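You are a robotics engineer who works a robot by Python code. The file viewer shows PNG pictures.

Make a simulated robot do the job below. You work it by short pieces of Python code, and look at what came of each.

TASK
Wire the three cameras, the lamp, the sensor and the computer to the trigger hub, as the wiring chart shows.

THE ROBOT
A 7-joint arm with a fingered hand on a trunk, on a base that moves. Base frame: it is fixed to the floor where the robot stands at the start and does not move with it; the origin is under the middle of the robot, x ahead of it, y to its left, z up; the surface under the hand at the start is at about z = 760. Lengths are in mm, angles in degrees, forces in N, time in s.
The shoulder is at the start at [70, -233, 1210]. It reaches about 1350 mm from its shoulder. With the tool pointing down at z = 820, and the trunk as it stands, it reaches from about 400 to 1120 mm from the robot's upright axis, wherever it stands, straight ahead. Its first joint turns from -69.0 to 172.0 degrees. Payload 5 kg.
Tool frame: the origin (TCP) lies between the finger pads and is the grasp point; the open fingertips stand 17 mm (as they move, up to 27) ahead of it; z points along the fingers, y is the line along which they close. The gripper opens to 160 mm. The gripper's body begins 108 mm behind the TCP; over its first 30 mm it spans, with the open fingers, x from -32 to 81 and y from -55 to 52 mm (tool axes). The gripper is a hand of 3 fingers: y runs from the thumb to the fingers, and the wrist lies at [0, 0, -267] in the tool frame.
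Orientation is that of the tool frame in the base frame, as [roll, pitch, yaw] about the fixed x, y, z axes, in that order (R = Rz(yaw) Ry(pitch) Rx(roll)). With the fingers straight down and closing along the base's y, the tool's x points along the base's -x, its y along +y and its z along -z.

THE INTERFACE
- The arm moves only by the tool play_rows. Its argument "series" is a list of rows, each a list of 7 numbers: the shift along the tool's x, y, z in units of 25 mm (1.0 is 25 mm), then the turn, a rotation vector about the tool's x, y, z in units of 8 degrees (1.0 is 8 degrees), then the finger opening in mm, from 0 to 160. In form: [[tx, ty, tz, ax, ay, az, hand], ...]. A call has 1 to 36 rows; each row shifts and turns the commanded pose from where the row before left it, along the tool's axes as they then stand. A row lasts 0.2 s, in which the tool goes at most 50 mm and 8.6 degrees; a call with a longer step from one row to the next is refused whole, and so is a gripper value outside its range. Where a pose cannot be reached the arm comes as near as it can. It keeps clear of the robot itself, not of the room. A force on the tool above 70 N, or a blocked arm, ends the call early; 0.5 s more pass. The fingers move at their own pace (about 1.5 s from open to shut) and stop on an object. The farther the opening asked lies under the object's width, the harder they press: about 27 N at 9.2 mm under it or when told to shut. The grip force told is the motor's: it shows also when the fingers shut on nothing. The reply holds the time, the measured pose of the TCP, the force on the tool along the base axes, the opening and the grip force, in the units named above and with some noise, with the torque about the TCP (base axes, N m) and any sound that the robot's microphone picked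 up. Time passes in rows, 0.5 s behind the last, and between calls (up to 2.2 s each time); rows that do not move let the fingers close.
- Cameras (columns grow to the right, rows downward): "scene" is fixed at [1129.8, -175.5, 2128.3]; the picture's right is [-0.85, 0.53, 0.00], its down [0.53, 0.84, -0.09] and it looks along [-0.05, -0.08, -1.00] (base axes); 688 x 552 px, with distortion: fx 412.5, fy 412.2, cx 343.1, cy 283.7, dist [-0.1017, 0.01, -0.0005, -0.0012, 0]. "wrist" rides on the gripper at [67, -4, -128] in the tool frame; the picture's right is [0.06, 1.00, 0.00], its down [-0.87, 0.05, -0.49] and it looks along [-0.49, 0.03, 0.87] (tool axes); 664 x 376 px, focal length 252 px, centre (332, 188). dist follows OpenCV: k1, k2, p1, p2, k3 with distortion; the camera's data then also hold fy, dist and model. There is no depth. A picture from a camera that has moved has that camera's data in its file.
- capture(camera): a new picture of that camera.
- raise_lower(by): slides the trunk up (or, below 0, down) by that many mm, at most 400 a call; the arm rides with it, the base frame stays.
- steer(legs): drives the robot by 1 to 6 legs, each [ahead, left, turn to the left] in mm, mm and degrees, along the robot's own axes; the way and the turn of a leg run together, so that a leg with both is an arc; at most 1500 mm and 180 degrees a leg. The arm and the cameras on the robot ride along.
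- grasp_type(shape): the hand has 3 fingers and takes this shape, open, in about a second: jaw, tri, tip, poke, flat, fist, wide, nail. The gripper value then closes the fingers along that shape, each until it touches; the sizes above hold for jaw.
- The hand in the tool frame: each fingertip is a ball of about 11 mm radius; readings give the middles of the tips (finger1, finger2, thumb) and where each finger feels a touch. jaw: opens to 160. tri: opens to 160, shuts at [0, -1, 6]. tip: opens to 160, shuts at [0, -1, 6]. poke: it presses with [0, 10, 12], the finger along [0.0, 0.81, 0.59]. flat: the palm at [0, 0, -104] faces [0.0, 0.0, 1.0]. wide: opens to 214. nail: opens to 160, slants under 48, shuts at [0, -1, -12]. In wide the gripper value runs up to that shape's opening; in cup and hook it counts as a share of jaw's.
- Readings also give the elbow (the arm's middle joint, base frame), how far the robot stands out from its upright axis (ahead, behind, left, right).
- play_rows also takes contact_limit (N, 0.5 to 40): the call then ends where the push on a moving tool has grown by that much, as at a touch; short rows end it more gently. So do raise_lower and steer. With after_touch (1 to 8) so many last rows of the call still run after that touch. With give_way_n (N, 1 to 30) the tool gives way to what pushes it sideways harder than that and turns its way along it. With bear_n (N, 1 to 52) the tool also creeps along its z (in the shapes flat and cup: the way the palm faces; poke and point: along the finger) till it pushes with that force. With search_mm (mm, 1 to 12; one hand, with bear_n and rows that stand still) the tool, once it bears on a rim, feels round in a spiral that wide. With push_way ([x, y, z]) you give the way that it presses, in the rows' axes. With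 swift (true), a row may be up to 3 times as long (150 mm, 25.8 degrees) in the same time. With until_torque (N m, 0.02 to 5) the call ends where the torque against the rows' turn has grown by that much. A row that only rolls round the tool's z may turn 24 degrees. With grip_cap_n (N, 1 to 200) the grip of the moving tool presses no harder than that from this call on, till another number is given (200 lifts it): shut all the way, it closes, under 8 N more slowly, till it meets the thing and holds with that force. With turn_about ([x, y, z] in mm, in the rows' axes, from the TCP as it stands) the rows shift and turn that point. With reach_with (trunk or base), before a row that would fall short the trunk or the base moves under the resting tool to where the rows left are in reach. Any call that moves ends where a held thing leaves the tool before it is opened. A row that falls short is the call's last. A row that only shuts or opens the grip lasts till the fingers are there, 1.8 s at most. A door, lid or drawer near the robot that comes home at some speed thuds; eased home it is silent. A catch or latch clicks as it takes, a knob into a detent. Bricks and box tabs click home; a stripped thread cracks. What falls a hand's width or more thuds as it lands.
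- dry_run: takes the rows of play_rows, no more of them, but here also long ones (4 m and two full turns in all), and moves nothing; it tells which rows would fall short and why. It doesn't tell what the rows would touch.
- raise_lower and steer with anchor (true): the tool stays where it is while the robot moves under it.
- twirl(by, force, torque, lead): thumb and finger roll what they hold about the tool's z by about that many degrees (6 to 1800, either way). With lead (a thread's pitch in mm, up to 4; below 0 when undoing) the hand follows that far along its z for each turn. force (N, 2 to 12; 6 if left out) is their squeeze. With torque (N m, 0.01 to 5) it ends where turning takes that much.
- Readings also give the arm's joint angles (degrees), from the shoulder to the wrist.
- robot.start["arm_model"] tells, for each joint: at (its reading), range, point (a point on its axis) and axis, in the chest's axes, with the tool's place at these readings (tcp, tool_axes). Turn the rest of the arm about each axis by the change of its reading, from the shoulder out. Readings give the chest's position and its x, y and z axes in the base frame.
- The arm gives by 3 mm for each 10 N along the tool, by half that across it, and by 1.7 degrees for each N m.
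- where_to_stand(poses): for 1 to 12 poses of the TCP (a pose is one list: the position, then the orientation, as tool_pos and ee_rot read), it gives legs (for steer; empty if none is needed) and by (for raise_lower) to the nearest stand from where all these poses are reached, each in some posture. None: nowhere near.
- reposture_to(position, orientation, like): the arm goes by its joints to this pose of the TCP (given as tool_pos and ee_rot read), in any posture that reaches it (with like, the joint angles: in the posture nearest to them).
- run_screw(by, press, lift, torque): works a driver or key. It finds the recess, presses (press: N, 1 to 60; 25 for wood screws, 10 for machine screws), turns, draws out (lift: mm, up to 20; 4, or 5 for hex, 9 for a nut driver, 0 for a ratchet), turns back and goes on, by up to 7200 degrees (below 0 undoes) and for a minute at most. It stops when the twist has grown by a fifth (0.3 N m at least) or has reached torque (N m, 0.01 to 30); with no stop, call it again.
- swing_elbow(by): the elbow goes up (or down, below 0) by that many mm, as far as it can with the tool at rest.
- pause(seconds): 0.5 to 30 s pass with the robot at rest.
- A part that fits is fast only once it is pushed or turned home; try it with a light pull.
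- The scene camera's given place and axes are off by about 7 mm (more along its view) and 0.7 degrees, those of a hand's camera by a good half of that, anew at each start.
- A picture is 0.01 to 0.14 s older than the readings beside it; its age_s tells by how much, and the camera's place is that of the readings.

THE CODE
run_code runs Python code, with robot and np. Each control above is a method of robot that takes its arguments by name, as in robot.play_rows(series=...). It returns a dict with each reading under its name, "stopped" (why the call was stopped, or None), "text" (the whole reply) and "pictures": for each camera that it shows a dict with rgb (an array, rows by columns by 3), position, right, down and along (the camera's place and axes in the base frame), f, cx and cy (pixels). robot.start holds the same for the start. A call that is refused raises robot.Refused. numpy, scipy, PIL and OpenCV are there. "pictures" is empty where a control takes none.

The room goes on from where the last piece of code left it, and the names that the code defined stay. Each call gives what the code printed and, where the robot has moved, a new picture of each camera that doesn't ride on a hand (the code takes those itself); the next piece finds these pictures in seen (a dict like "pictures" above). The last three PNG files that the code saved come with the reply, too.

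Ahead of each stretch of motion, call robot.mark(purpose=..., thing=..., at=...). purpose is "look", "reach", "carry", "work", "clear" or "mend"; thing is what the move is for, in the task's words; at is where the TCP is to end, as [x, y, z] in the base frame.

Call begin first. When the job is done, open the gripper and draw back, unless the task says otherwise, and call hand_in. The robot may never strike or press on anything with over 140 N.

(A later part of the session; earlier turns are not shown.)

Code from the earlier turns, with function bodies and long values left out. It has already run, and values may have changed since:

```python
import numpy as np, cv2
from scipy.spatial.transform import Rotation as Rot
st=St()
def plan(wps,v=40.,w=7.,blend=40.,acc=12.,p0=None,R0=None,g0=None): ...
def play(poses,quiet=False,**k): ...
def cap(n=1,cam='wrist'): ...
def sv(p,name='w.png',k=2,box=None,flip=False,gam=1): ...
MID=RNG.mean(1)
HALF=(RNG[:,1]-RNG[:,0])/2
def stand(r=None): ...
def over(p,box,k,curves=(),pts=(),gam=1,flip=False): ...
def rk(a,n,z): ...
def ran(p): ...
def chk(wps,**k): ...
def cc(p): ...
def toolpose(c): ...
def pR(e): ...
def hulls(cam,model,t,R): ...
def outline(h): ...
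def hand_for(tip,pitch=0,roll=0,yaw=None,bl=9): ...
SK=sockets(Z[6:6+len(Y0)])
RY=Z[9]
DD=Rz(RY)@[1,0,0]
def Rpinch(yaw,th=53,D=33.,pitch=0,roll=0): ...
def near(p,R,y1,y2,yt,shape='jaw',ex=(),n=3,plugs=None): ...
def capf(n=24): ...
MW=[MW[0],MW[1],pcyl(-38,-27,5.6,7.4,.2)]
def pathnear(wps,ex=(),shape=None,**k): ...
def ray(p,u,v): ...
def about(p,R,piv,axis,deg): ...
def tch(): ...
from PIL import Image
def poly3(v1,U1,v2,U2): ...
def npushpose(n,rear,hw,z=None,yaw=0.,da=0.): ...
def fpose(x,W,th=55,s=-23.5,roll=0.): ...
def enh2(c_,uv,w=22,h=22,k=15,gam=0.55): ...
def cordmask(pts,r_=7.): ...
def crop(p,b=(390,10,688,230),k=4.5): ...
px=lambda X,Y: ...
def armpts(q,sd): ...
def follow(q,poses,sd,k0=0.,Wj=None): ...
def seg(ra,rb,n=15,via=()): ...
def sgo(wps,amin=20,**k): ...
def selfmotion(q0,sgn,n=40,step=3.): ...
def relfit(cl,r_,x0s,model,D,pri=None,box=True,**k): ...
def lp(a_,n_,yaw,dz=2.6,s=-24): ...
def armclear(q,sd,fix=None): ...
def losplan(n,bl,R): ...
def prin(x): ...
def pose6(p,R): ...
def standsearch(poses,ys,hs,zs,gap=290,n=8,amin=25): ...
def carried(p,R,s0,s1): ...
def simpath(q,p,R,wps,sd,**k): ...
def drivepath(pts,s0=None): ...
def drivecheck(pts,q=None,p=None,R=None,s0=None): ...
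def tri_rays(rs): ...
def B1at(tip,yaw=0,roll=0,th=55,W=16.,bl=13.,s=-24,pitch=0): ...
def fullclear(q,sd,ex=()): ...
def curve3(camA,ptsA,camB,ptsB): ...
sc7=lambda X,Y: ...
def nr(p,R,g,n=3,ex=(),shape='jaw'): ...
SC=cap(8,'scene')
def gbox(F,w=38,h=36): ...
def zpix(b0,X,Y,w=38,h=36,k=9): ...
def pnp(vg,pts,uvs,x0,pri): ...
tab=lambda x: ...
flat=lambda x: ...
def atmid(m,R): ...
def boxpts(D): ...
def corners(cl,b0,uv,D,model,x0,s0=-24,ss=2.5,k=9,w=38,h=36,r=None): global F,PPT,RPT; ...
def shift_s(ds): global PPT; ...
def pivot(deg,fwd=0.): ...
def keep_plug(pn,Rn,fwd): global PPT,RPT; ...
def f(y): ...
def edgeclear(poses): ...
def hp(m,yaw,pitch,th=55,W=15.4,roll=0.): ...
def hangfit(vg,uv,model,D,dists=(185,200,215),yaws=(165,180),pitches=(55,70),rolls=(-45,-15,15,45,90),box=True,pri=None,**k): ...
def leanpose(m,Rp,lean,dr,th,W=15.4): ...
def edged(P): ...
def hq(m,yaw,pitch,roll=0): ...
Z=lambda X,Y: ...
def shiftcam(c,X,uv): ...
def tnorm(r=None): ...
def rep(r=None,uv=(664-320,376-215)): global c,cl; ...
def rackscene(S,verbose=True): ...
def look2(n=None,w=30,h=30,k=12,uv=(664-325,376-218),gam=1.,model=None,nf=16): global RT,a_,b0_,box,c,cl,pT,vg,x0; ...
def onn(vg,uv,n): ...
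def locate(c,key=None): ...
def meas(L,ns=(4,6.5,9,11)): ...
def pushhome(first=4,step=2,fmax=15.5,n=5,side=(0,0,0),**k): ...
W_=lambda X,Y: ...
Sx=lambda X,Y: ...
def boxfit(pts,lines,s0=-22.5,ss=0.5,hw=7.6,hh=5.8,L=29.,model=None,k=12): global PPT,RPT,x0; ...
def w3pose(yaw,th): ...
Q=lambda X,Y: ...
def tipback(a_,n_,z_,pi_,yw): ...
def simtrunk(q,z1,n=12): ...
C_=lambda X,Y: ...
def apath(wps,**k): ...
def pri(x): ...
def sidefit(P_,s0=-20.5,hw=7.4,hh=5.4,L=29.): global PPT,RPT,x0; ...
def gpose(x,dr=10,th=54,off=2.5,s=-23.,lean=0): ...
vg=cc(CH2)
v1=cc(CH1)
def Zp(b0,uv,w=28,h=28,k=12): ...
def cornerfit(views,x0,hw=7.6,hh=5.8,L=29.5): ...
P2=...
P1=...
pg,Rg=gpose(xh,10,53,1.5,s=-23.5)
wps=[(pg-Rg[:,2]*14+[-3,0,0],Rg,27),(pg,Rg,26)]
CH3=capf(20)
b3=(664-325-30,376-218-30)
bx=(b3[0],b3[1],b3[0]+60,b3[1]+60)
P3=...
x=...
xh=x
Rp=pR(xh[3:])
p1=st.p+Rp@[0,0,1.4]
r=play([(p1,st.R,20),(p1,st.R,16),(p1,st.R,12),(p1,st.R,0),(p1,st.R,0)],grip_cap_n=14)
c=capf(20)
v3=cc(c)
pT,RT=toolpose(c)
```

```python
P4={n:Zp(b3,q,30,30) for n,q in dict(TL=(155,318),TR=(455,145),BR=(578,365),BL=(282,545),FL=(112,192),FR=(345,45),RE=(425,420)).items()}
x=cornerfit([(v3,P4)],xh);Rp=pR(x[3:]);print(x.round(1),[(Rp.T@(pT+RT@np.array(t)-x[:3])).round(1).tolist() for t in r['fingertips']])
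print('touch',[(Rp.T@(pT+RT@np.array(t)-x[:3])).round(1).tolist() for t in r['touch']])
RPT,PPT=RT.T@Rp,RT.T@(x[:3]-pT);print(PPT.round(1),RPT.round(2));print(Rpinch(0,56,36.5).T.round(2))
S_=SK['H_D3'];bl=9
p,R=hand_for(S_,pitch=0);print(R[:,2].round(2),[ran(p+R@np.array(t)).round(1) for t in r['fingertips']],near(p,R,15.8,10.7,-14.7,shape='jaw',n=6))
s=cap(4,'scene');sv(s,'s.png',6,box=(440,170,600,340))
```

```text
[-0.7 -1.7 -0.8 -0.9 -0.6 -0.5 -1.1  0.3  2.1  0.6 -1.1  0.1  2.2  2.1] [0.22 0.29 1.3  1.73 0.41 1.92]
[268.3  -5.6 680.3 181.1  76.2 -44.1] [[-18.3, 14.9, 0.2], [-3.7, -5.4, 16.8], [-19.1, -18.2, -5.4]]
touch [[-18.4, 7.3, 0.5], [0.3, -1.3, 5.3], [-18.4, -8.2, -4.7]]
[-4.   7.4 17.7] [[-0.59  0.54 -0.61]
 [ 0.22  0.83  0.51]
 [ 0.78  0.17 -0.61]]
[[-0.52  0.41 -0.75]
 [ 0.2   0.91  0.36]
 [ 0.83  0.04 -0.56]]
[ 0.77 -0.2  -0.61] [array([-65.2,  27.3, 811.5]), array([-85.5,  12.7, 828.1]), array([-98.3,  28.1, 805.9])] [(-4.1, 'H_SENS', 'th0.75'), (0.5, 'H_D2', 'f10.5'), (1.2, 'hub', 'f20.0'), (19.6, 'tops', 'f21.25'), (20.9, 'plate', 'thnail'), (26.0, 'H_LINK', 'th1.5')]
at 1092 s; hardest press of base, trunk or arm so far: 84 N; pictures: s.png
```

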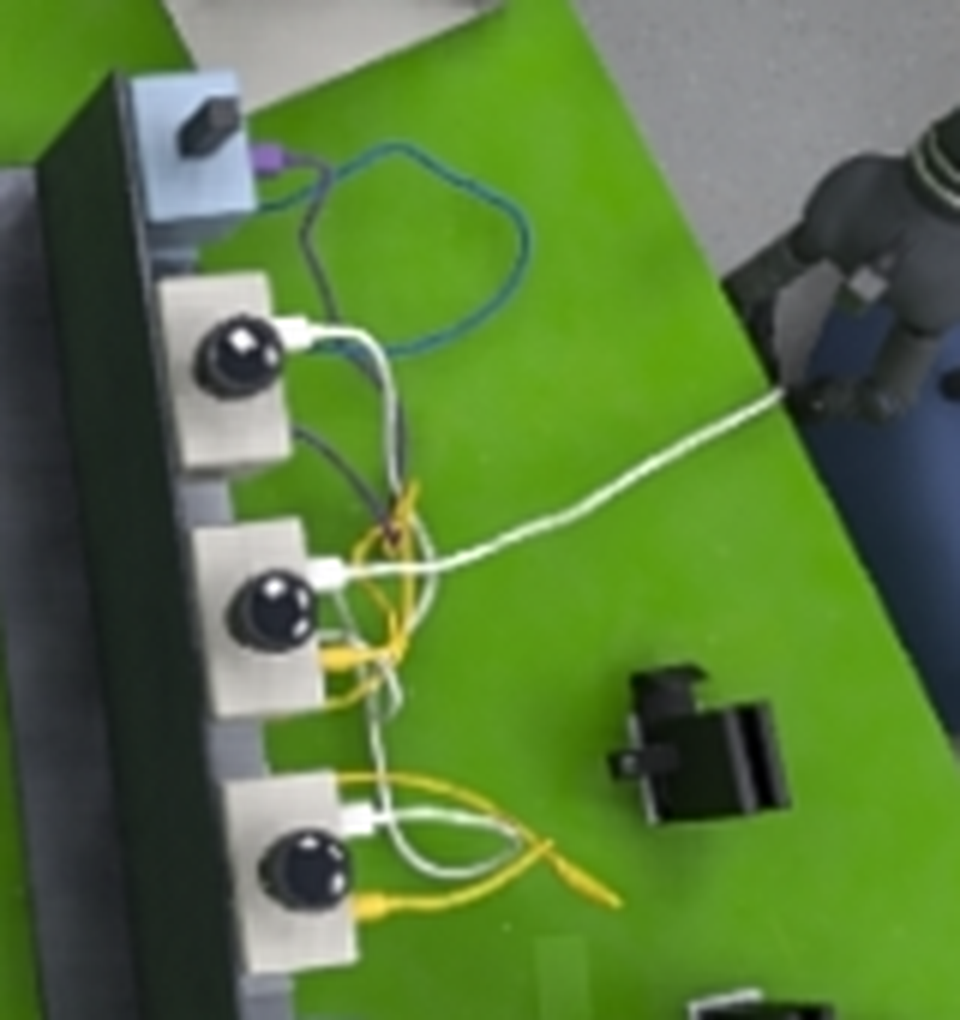

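```python
PPT=PPT+np.array([-71,11.4,145.7])/162.5*2.0   # depth between the two estimates
pv,Rv=hand_for(rk(-80,175,925),pitch=8)
d=Rot.from_matrix(Rv@st.R.T).as_rotvec();print(np.degrees(np.linalg.norm(d)),d/np.linalg.norm(d))
Q=lambda t:Rot.from_rotvec(d*t).as_matrix()@st.R
wps=[(st.p+[-14,-2,25],st.R,0),(st.p+[-16,-4,110],Q(.06),0),(np.array([330,10,900.]),Q(.45),0),(pv,Rv,0)]
print(edgeclear([(p,R,12) for p,R,g in plan(wps,v=25,w=7)][:14]),pathnear(wps),apath(wps),pv)
```

```text
129.1816641592794 [-0.63 -0.17  0.76]
(8.4, 'f11.0') [('table', (-72.9, 'f20.0')), ('holder1', (106.2, 'f10.0')), ('C_DATA', (151.4, 'f2nail')), ('chart', (218.8, 'f12.0'))] ((178, 'table'), 0, array([  4.,  64., -30., 113., -21., -60.,  54.]), array([ -62., -368., 1277.])) [455.9  -50.67 933.96]
at 1092 s; hardest press of base, trunk or arm so far: 84 N; pictures: none, as the robot has not moved
```

```python
ps=[(st.p,st.R)]+[(p,R) for p,R,g in plan(wps,v=30,w=7)]
qs=follow(st.last['joint angles'],ps,stand())
for q in qs[::2]:print(q.round(),(HALF-np.abs(q-MID)).min().round())
print(MID-HALF,MID+HALF);print(chk(wps,v=30)['text'])
for tip,pi in ((rk(-80,45,880),5),(rk(-80,20,812),0),(rk(-80,-9,811),-5)):
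    p,R=hand_for(tip,pitch=pi);ps+=[(p,R)];print(follow(st.last['joint angles'],ps,stand())[-1].round())
```

```text
[-18.  25.  15.  99. -57. -39. 152.] 20.0
[-20.  26.  17. 103. -61. -39. 156.] 16.0
[-20.  30.  17. 110. -67. -42. 162.] 10.0
[-17.  34.  14. 113. -72. -45. 162.] 10.0
[-13.  38.   9. 115. -76. -50. 159.] 8.0
[ -7.  41.   3. 116. -80. -54. 155.] 4.0
[ -2.  44.  -2. 116. -83. -58. 149.] 1.0
[ -0.  45.  -5. 115. -81. -62. 136.] 3.0
[ -0.  47.  -7. 115. -72. -65. 117.] 12.0
[ -1.  52. -12. 115. -56. -65.  96.] 28.0
[  1.  58. -20. 114. -39. -64.  76.] 30.0
[  3.  63. -29. 113. -24. -61.  58.] 31.0
[ -66.  -23. -147.    2.  -84. -115. -172.] [170. 147. 147. 144.  84. 115. 172.]
23 clear (157, 'holder1') | every row is in reach
every row is in reach
fingertips at the last pose, as now bent (base frame): [[465.0, -31.0, 929.0], [472.0, -57.0, 943.0], [450.0, -61.0, 924.0]]
[ 12.  59. -34.  95. -12. -50.  41.]
[ 14.  55. -42.  85.   5. -44.  30.]
[ 16.  53. -45.  80.  13. -41.  25.]
at 1092 s; hardest press of base, trunk or arm so far: 84 N; pictures: scene
```

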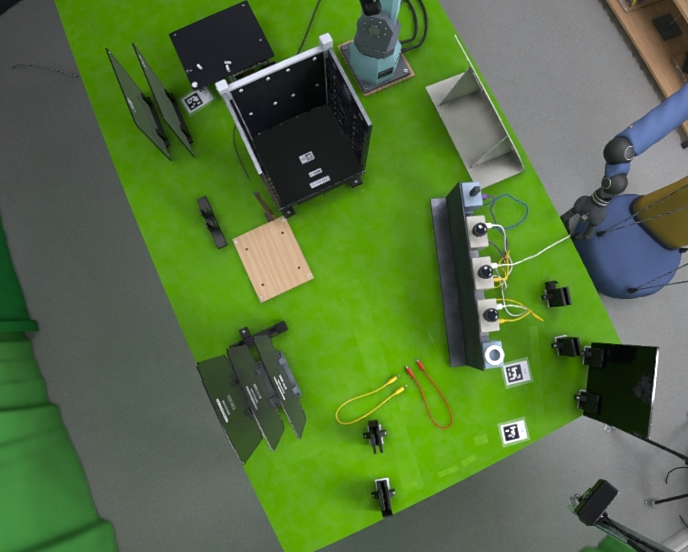

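```python
wps=[(st.p+[-14,-2,25],Q(.02),0),(st.p+[-16,-4,110],Q(.2),0),(np.array([330,5,895.]),Q(.55),0),(pv,Rv,0)]
print(edgeclear([(p,R,12) for p,R,g in plan(wps,v=25,w=7)][:14]),apath(wps))
robot.mark(purpose='carry',thing='white plug for HUB DATA 3',at=hand_for(S_)[0].tolist())
r=sgo(wps,v=28,w=6,blend=50,acc=7,hold=1);print(r['fingertips'],r.get('touch'))
CV1=locate(capf(10));sv(CV1,'w.png',2,flip=True)
```

```text
(7.8, 'f11.0') ((178, 'table'), 6, array([  4.,  64., -31., 113., -21., -60.,  55.]), array([ -61., -369., 1278.]))
26 clear (157, 'holder1') | every row is in reach
arm ((178, 'table'), 6, array([  4.,  65., -31., 113., -21., -60.,  55.]), array([ -61., -369., 1279.]))
t 1097.3 pos [456.9, -51.2, 932.5] rot [145.9, 30.7, 114.5] F [0.7, -0.1, 0.2] M [-0.06, 0.01, 0.01] w 6.5 gf 9.3 stop None
[[14.4, 15.0, 5.1], [-15.1, 8.8, 3.8], [-0.2, -14.4, 4.8]] [[11.0, 9.4, 5.7], [-8.9, 8.6, 15.2], [5.0, -5.8, 6.2]]
sockets ['POWER', 'H_LAMP', 'H_T1'] shift [ 1.12  0.56 -0.49 -0.    0.05  0.05] res 0.042
at 1097 s; hardest press of base, trunk or arm so far: 84 N; pictures: scene, w.png
```

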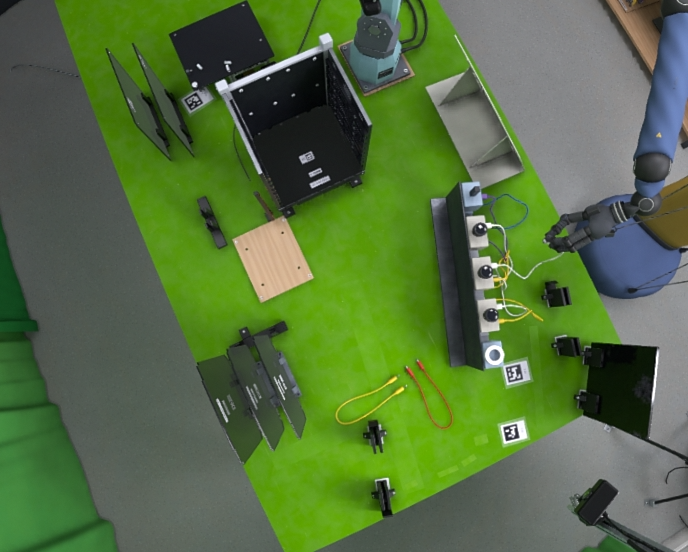

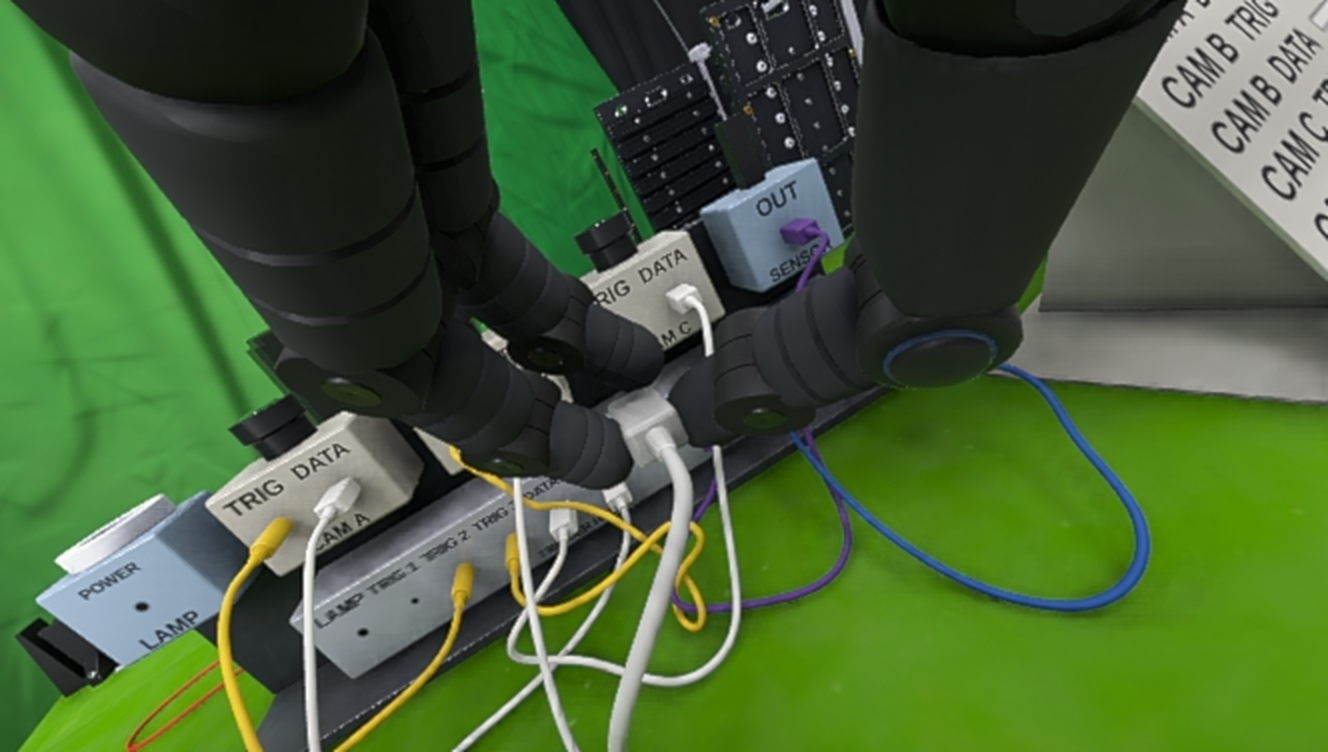

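```python
s=cap(6,'scene');sv(s,'s.png',10,box=(470,210,570,310))
sv(CV1,'w.png',5,box=(664-460,376-376,664-200,376-130),flip=True)
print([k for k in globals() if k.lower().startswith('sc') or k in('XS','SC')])
```

```text
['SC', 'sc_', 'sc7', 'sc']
at 1097 s; hardest press of base, trunk or arm so far: 84 N; pictures: s.png, w.png
```

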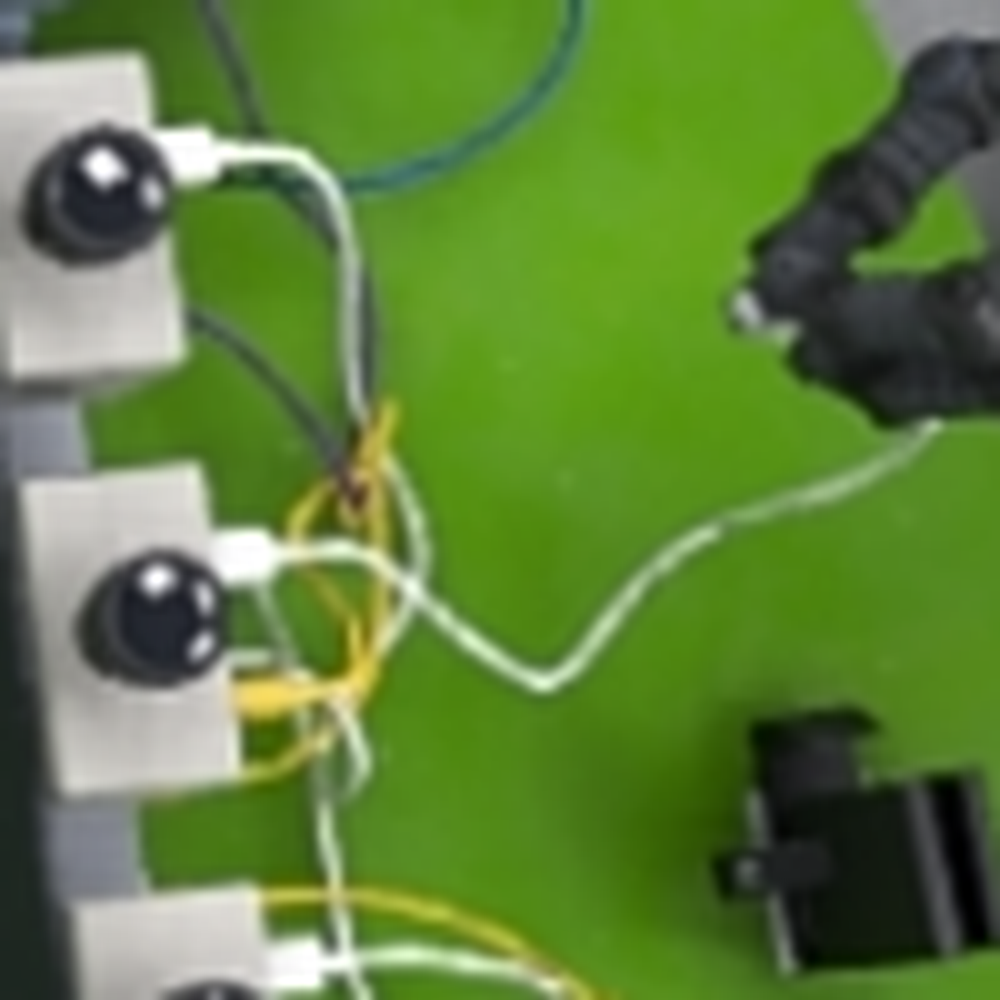

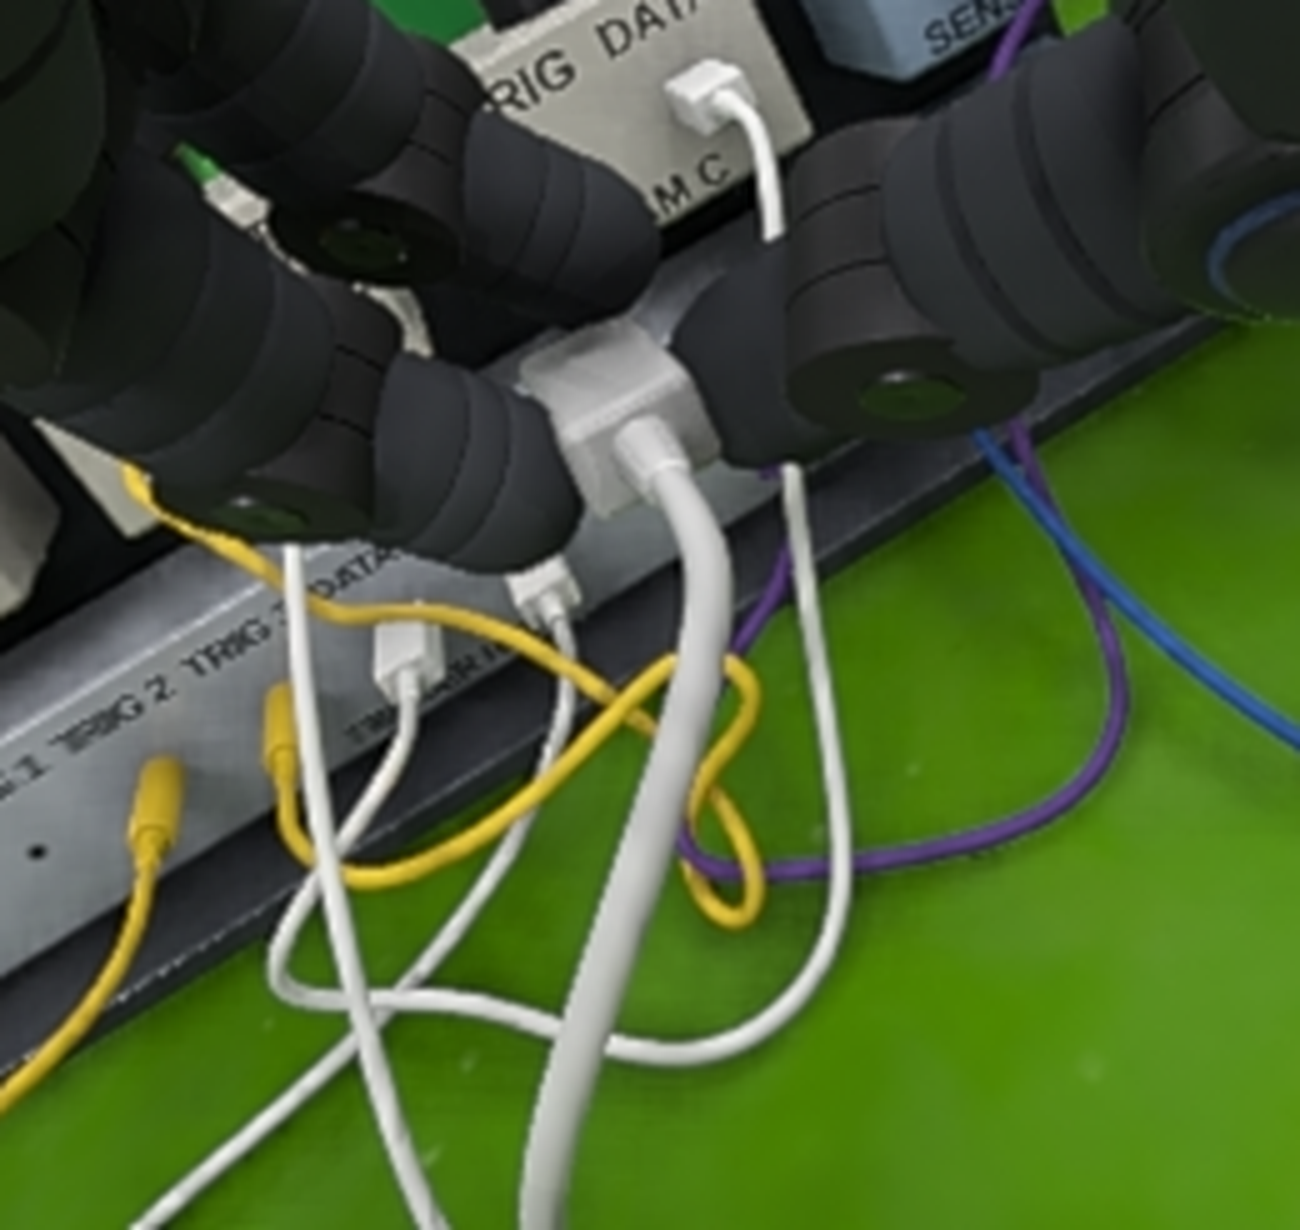

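```python
print(type(SC), SC.keys() if isinstance(SC,dict) else SC)
W_=lambda q:(460-q[0]/5-.5+0*1,376-130-0-q[1]/5-.5)
def W_(q): return (664-200-q[0]/5-.5,376-130-q[1]/5-.5)
S2=lambda q:(470+q[0]/10-.5,210+q[1]/10-.5)
vv=cc(CV1)
print(ran(tri_rays([ray(vv,*W_((715,100))),ray(SC,*S2((215,155)))])[0]),tri_rays([ray(vv,*W_((715,100))),ray(SC,*S2((215,155)))])[1])
wh=curve3(vv,[W_(q) for q in [(745,115),(765,170),(775,235),(792,480),(812,640),(835,790),(838,920),(780,1020),(670,1055),(540,1025),(400,998),(290,990)]],SC,[S2(q) for q in [(230,155),(300,160),(340,210),(352,300),(358,410),(395,470),(422,540),(415,600),(375,660),(345,710),(365,770),(350,795)]])
print(np.array([ran(p) for p in wh]).round())
ya=curve3(vv,[W_(q) for q in [(370,878),(480,830),(580,740),(660,668),(720,660),(750,705)]],SC,[S2(q) for q in [(300,760),(350,715),(378,640),(382,540),(378,470),(390,410)]])
print(np.array([ran(p) for p in ya]).round())
yb=curve3(vv,[W_(q) for q in [(240,555),(340,612),(450,615),(550,660),(640,715)]],SC,[S2(q) for q in [(345,690),(358,640),(330,595),(295,545),(310,505),(345,470)]])
print(np.array([ran(p) for p in yb]).round())
```

```text
<class 'dict'> dict_keys(['position', 'right', 'down', 'along', 'f', 'cx', 'cy', 'fy', 'dist', 'model', 'age_s', 'rgb'])
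[-145.53   23.3   907.57] [0.6, 0.6]
[[-148.   31.  902.]
 [-141.   57.  896.]
 [-134.   68.  884.]
 [-107.   89.  840.]
 [ -93.  100.  809.]
 [ -80.  111.  779.]
 [ -67.  126.  763.]
 [ -46.  134.  758.]
 [ -22.  131.  762.]
 [   2.  110.  768.]
 [  29.   94.  781.]
 [  49.   85.  793.]]
[[ 21.  84. 806.]
 [ -8.  96. 810.]
 [-38.  98. 817.]
 [-61.  99. 823.]
 [-73. 104. 820.]
 [-74. 109. 809.]]
[[  9.  57. 880.]
 [ -4.  65. 858.]
 [-23.  62. 841.]
 [-38.  69. 820.]
 [-50.  84. 804.]]
at 1097 s; hardest press of base, trunk or arm so far: 84 N; pictures: none, as the robot has not moved
```

```python
look2('H_D3',gam=.8)
```

```text
sockets ['POWER', 'H_LAMP', 'H_T1'] shift [ 1.12  0.56 -0.49 -0.    0.05  0.05] res 0.042
F [ 0.2 -0.7  0.2] gf 9.3 ypr [-0.   8.3  0.5] tip [  0.9 172.9 113.5] [[-6.4, -1.0, -1.3], [5.0, -3.6, -11.4], [10.1, -0.0, 0.4]]
at 1097 s; hardest press of base, trunk or arm so far: 84 N; pictures: f.png, w.png
```

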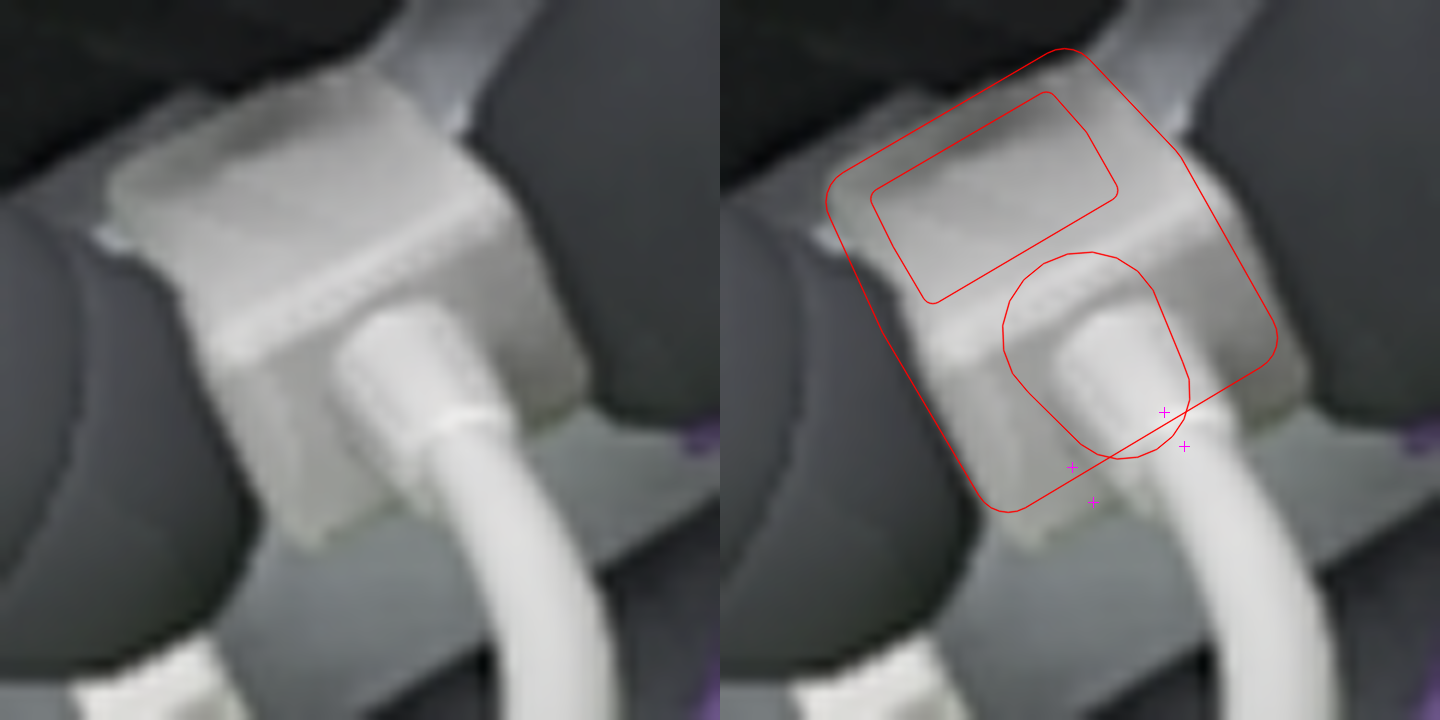

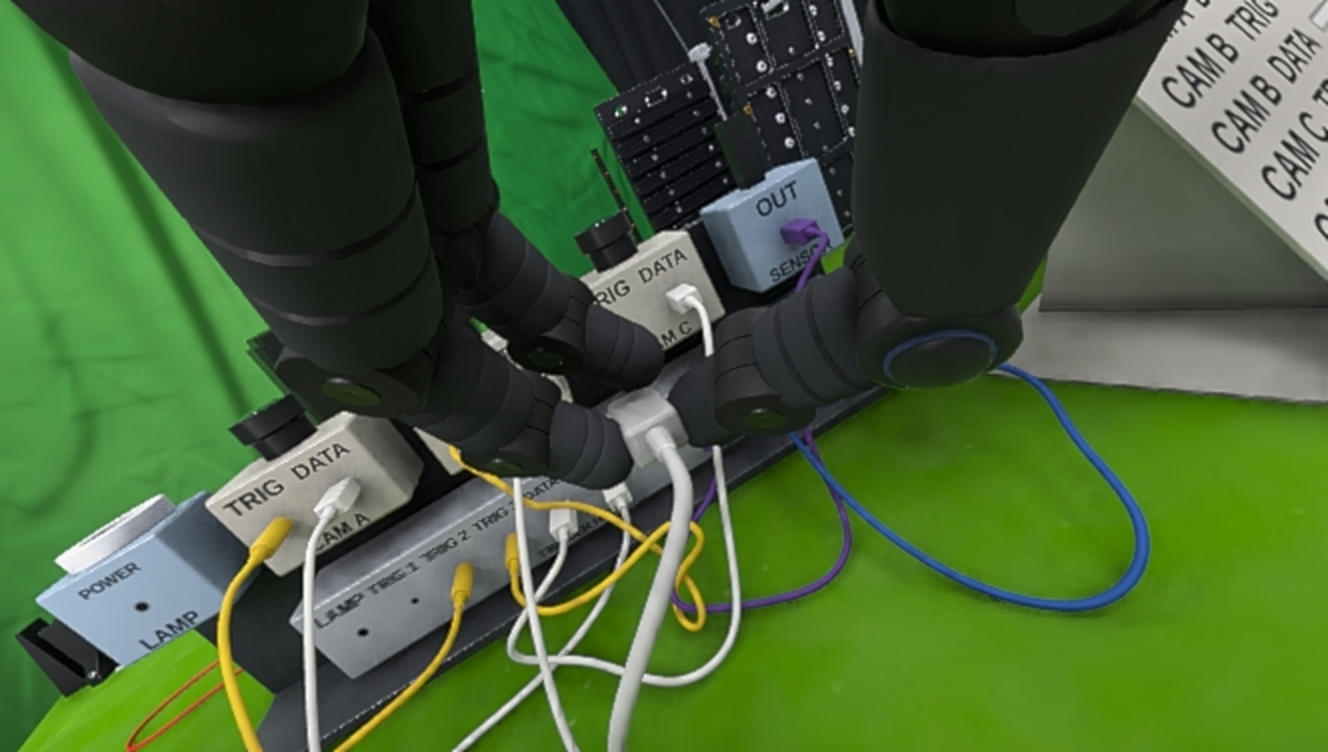

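```python
x=boxfit(dict(TL=(205,365),TR=(505,195),BR=(598,392),BL=(305,555),FL=(100,190),FR=(365,50),RE=(468,450)),[],s0=-19.5,ss=1.5,L=29.3)
t=np.array(st.last['fingertips'])
for n_ in (0,-5,-9):
  for pi in (-6,0,3):
    for yw in (-3,0,3):
        p,R=hand_for(S_+DD*(-n_),pitch=pi,yaw=RY+yw);print(n_,pi,yw,[(d,k_) for d,k_,l in near(p,R,t[0,1],t[1,1],t[2,1],shape='jaw',n=3)],ran(p+R@t[1]).round(1))
```

```text
res [ 0.4  2.5  1.   1.  -1.  -1.9 -2.  -1.7 -1.3  1.   2.1 -0.4  0.8 -0.6 -1.1] ypr [1.5 3.6 3.2] tip [  1.2 171.9 113.9] balls [[-21.3, 14.7, 2.2], [-5.8, -6.2, 17.4], [-20.9, -17.8, -2.5]]
0 -6 -3 [(-1.6, 'H_D2'), (1.5, 'H_SENS'), (5.4, 'hub')] [-85.5  16.8 827.1]
0 -6 0 [(-1.3, 'H_SENS'), (0.5, 'H_D2'), (5.1, 'hub')] [-86.3  16.5 827.1]
0 -6 3 [(-4.0, 'H_SENS'), (2.7, 'H_D2'), (4.6, 'hub')] [-87.2  16.2 827.1]
0 0 -3 [(-0.6, 'H_D2'), (1.6, 'H_SENS'), (3.8, 'hub')] [-85.6  15.1 828.7]
0 0 0 [(-1.0, 'H_SENS'), (1.2, 'H_D2'), (3.5, 'hub')] [-86.3  14.8 828.7]
0 0 3 [(-3.7, 'H_SENS'), (3.1, 'H_D2'), (3.2, 'hub')] [-87.1  14.4 828.7]
0 3 -3 [(0.3, 'H_D2'), (2.1, 'H_SENS'), (3.0, 'hub')] [-85.6  14.1 829.5]
0 3 0 [(-0.5, 'H_SENS'), (1.9, 'H_D2'), (2.7, 'hub')] [-86.3  13.8 829.5]
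0 3 3 [(-3.0, 'H_SENS'), (2.3, 'hub'), (3.6, 'H_D2')] [-87.1  13.5 829.5]
-5 -6 -3 [(-3.0, 'H_D2'), (-1.0, 'H_SENS'), (0.4, 'hub')] [-85.5  11.8 827.1]
-5 -6 0 [(-4.0, 'H_SENS'), (-1.6, 'H_D2'), (0.1, 'hub')] [-86.3  11.5 827.1]
-5 -6 3 [(-6.8, 'H_SENS'), (-0.4, 'hub'), (0.1, 'H_D2')] [-87.2  11.2 827.1]
-5 0 -3 [(-1.3, 'H_D2'), (-1.2, 'hub'), (-0.5, 'H_SENS')] [-85.6  10.1 828.7]
-5 0 0 [(-3.2, 'H_SENS'), (-1.5, 'hub'), (0.1, 'H_D2')] [-86.3   9.8 828.7]
-5 0 3 [(-5.8, 'H_SENS'), (-1.8, 'hub'), (1.7, 'H_D2')] [-87.1   9.4 828.7]
-5 3 -3 [(-2.0, 'hub'), (-0.1, 'H_D2'), (0.1, 'H_SENS')] [-85.6   9.1 829.5]
-5 3 0 [(-2.3, 'hub'), (-2.2, 'H_SENS'), (1.1, 'H_D2')] [-86.3   8.8 829.5]
-5 3 3 [(-4.6, 'H_SENS'), (-2.7, 'hub'), (2.5, 'H_D2')] [-87.1   8.5 829.5]
-9 -6 -3 [(-3.6, 'hub'), (-3.5, 'H_SENS'), (-3.0, 'H_D2')] [-85.5   7.8 827.1]
-9 -6 0 [(-6.6, 'H_SENS'), (-3.9, 'hub'), (-2.1, 'H_D2')] [-86.3   7.5 827.1]
-9 -6 3 [(-9.6, 'H_SENS'), (-4.4, 'hub'), (-0.9, 'H_D2')] [-87.2   7.2 827.1]
-9 0 -3 [(-5.2, 'hub'), (-2.6, 'H_SENS'), (-1.3, 'H_D2')] [-85.6   6.1 828.7]
-9 0 0 [(-5.5, 'hub'), (-5.3, 'H_SENS'), (0.1, 'H_D2')] [-86.3   5.8 828.7]
-9 0 3 [(-7.7, 'H_SENS'), (-5.8, 'hub'), (1.6, 'H_D2')] [-87.1   5.4 828.7]
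-9 3 -3 [(-6.0, 'hub'), (-1.5, 'H_SENS'), (-0.1, 'H_D2')] [-85.6   5.1 829.5]
-9 3 0 [(-6.3, 'hub'), (-3.9, 'H_SENS'), (1.1, 'H_D2')] [-86.3   4.8 829.5]
-9 3 3 [(-6.7, 'hub'), (-6.2, 'H_SENS'), (2.5, 'H_D2')] [-87.1   4.5 829.5]
at 1097 s; hardest press of base, trunk or arm so far: 84 N; pictures: f.png
```

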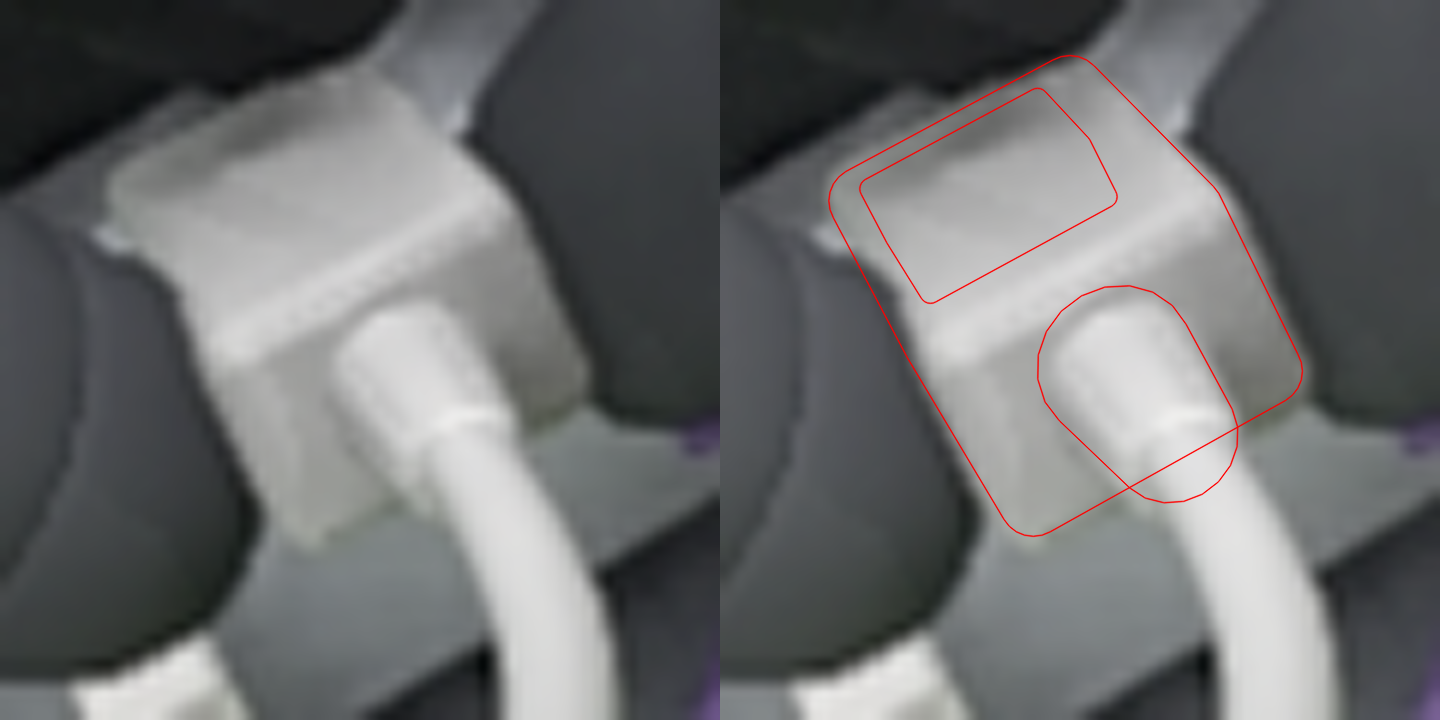

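```python
u_=t[0]-t[2];u_/=np.linalg.norm(u_);m_=(t[0]+t[2])/2
for dep in (4,7,9):
  for pv_ in (0,8,14,20):
    o=[]
    for yw in (-4,-2,0):
        p,R=hand_for(S_+DD*dep,pitch=2,yaw=RY+yw);p,R=about(p,R,p+R@m_,R@u_,-pv_)
        o.append([(d,k_[-4:]) for d,k_,l in near(p,R,t[0,1],t[1,1],t[2,1],shape='jaw',n=3)])
    print(dep,pv_,o)
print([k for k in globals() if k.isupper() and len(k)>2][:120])
```

```text
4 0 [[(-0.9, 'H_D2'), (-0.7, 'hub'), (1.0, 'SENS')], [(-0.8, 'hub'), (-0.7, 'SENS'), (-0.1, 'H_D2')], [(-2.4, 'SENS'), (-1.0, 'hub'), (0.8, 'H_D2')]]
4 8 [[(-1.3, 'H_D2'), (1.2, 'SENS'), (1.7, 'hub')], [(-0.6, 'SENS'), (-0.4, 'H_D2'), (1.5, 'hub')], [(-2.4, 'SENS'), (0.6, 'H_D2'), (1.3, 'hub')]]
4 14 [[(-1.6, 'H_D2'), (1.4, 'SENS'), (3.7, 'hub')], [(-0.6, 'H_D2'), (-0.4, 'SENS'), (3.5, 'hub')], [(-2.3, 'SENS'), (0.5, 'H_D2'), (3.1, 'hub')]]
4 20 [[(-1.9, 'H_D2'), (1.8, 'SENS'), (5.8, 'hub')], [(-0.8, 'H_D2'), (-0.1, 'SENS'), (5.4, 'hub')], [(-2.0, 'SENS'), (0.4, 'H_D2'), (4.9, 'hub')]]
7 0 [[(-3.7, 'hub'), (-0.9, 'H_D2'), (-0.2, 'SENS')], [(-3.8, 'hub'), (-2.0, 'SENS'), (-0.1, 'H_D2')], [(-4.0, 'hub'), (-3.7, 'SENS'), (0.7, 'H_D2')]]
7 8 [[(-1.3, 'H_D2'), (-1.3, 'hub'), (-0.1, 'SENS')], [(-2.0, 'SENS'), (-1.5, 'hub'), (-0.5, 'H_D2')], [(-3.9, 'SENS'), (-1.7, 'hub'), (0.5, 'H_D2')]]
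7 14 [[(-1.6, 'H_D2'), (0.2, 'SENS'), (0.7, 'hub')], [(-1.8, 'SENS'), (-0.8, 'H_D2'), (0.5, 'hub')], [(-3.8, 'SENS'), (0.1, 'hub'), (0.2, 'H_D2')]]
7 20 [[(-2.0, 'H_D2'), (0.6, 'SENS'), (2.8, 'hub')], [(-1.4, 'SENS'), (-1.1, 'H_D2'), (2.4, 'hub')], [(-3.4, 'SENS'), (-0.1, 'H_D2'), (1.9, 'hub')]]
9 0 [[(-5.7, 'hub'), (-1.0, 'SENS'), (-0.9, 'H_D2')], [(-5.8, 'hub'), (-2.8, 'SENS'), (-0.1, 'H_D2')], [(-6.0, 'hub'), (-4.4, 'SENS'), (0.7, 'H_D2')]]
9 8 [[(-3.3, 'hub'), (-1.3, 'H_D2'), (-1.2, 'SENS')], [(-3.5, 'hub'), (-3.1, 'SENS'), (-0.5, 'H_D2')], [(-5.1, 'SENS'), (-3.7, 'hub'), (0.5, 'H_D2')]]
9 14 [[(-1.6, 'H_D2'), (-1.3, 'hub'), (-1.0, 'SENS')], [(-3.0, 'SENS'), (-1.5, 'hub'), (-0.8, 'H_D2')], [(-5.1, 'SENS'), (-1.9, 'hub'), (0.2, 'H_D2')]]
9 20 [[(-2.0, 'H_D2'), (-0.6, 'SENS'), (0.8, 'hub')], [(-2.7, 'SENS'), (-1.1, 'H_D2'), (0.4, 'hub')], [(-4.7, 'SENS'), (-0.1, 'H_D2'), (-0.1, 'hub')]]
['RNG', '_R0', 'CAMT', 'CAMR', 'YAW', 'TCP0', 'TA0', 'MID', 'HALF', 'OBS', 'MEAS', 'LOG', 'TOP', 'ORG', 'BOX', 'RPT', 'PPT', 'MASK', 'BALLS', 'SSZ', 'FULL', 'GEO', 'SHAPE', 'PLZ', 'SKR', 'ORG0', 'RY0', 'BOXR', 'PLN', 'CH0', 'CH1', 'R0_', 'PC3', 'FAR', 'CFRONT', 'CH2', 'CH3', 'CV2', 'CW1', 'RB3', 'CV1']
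at 1097 s; hardest press of base, trunk or arm so far: 84 N; pictures: none, as the robot has not moved
```

```python
w1=hand_for(rk(-74,62,868),pitch=4,yaw=RY-2);w2=hand_for(rk(-79,32,820),pitch=2,yaw=RY-3);w3=hand_for(rk(-80,17,811.6),pitch=1,yaw=RY-3)
wps=[(*w1,0),(*w2,0),(*w3,0)];print(pathnear(wps))
r=sgo(wps,v=20,w=5,blend=25,acc=5,hold=2,grip_cap_n=16);print(r['fingertips'],r.get('touch'))
look2('H_D3',gam=.75)
```

```text
[('H_D2', (8.8, 'f10.5')), ('H_SENS', (11.2, 'th0.25')), ('hub', (20.5, 'f20.0')), ('B_DATA', (34.6, 'f21.75'))]
14 clear (90, 'holder1') | every row is in reach
arm ((148, 'holder1'), 31, array([ 18.,  55., -42.,  85.,  -9., -51.,  40.]), array([   1., -296., 1215.]))
t 1100.9 pos [599.0, -117.4, 819.1] rot [146.7, 34.4, 110.7] F [0.6, -0.5, 0.5] M [0.02, 0.03, -0.02] w 5.7 gf 11.5 stop None
[[14.4, 16.5, 7.4], [-14.6, 9.4, 4.8], [0.5, -12.7, 4.2]] [[10.6, 10.3, 6.6], [-8.8, 9.2, 13.8], [5.1, -5.4, 6.1]]
sockets ['C_TRIG', 'H_T1'] shift [ 0.84  0.12 -0.24  0.02  0.03  0.04] res 0.0195
F [0.1 0.4 0.9] gf 11.5 ypr [-2.9  1.3  0.4] tip [ 1.8 15.5 -1. ] [[-7.3, 0.4, -0.1], [3.8, -2.9, -9.6], [8.7, -1.1, -0.6]]
at 1101 s; hardest press of base, trunk or arm so far: 84 N; pictures: scene, f.png, w.png
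```

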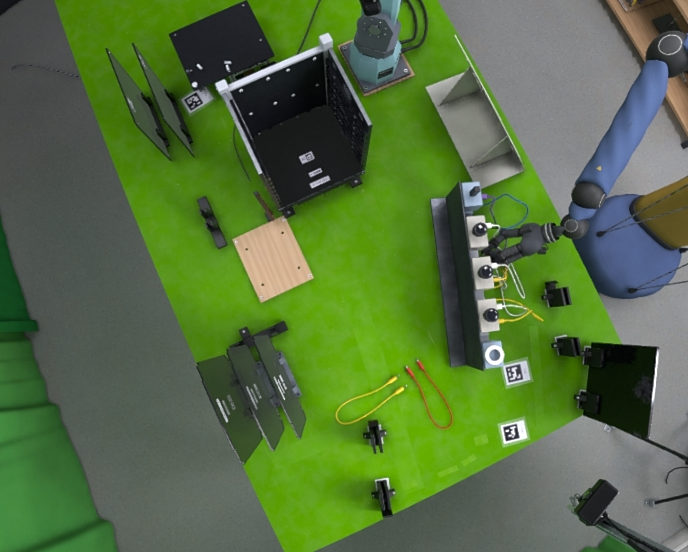

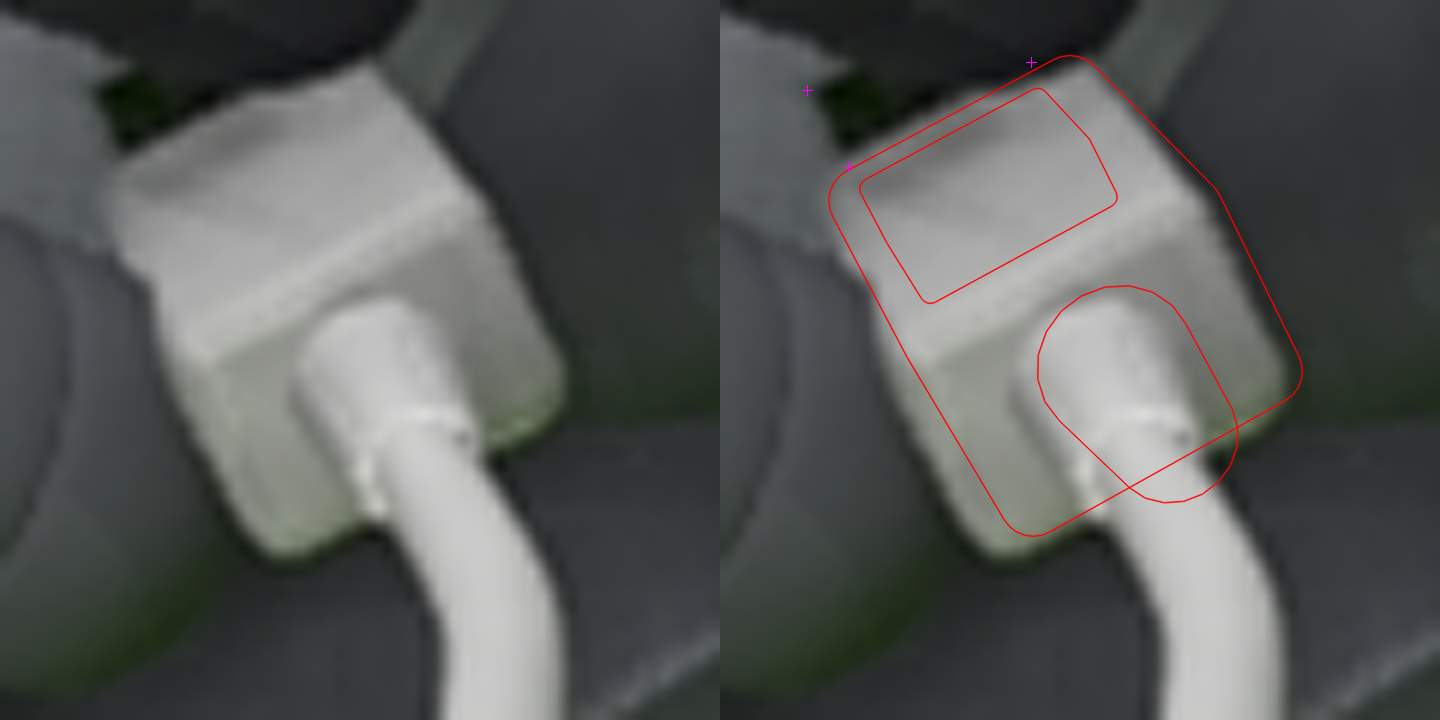

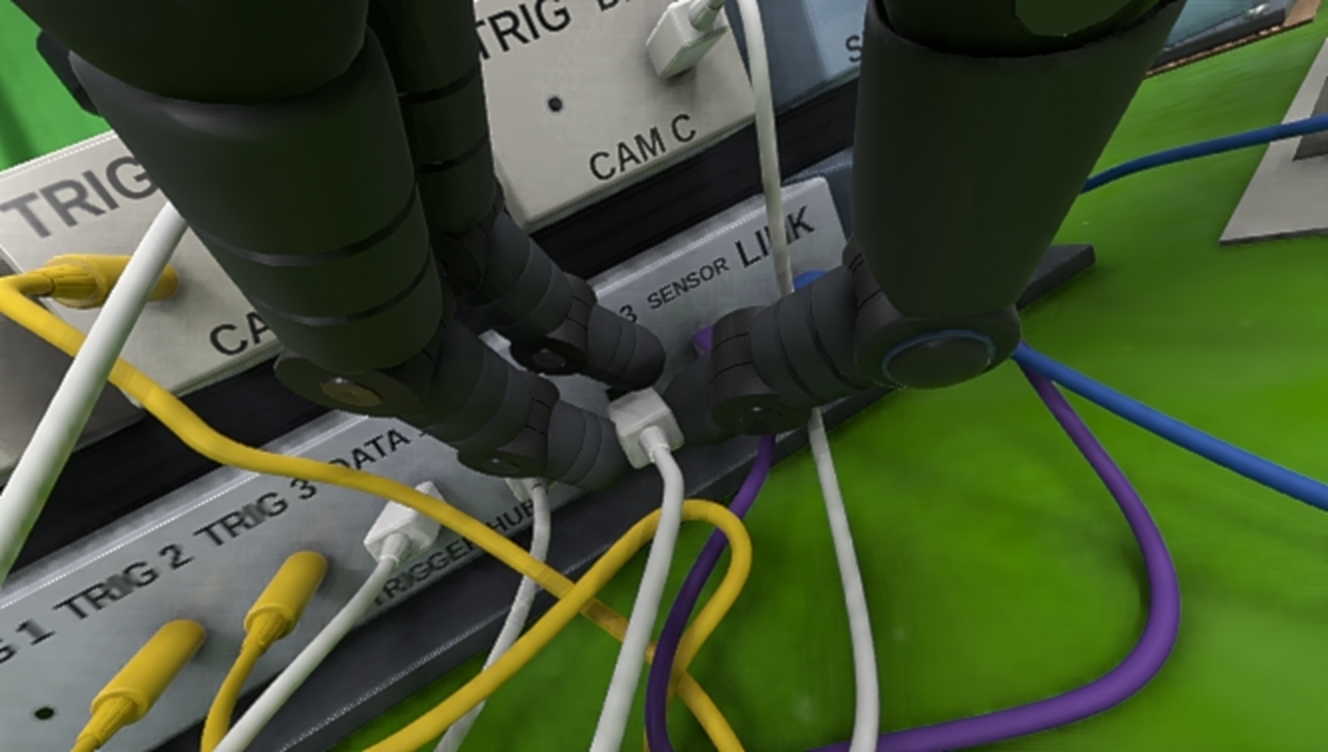

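```python
x=boxfit(dict(TL=(170,372),TR=(478,197),BR=(578,400),BL=(275,572),FL=(100,180),FR=(370,52),RE=(428,455)),[],s0=-20,ss=1.,L=29.3)
print(ran(st.p),ran(pT))
```

```text
res [-0.2  3.1  1.   0.2 -0.5 -2.  -2.3  0.6 -1.4 -0.6  2.4  0.3  1.1 -1.6  0.6] ypr [-5.7  2.3 -0.1] tip [ 1.2 16.5 -0.9] balls [[-19.1, 15.4, 0.9], [-4.3, -5.5, 16.4], [-19.6, -16.9, -2.4]]
[-84.6   46.58 819.31] [-83.05  45.07 818.11]
at 1101 s; hardest press of base, trunk or arm so far: 84 N; pictures: f.png
```

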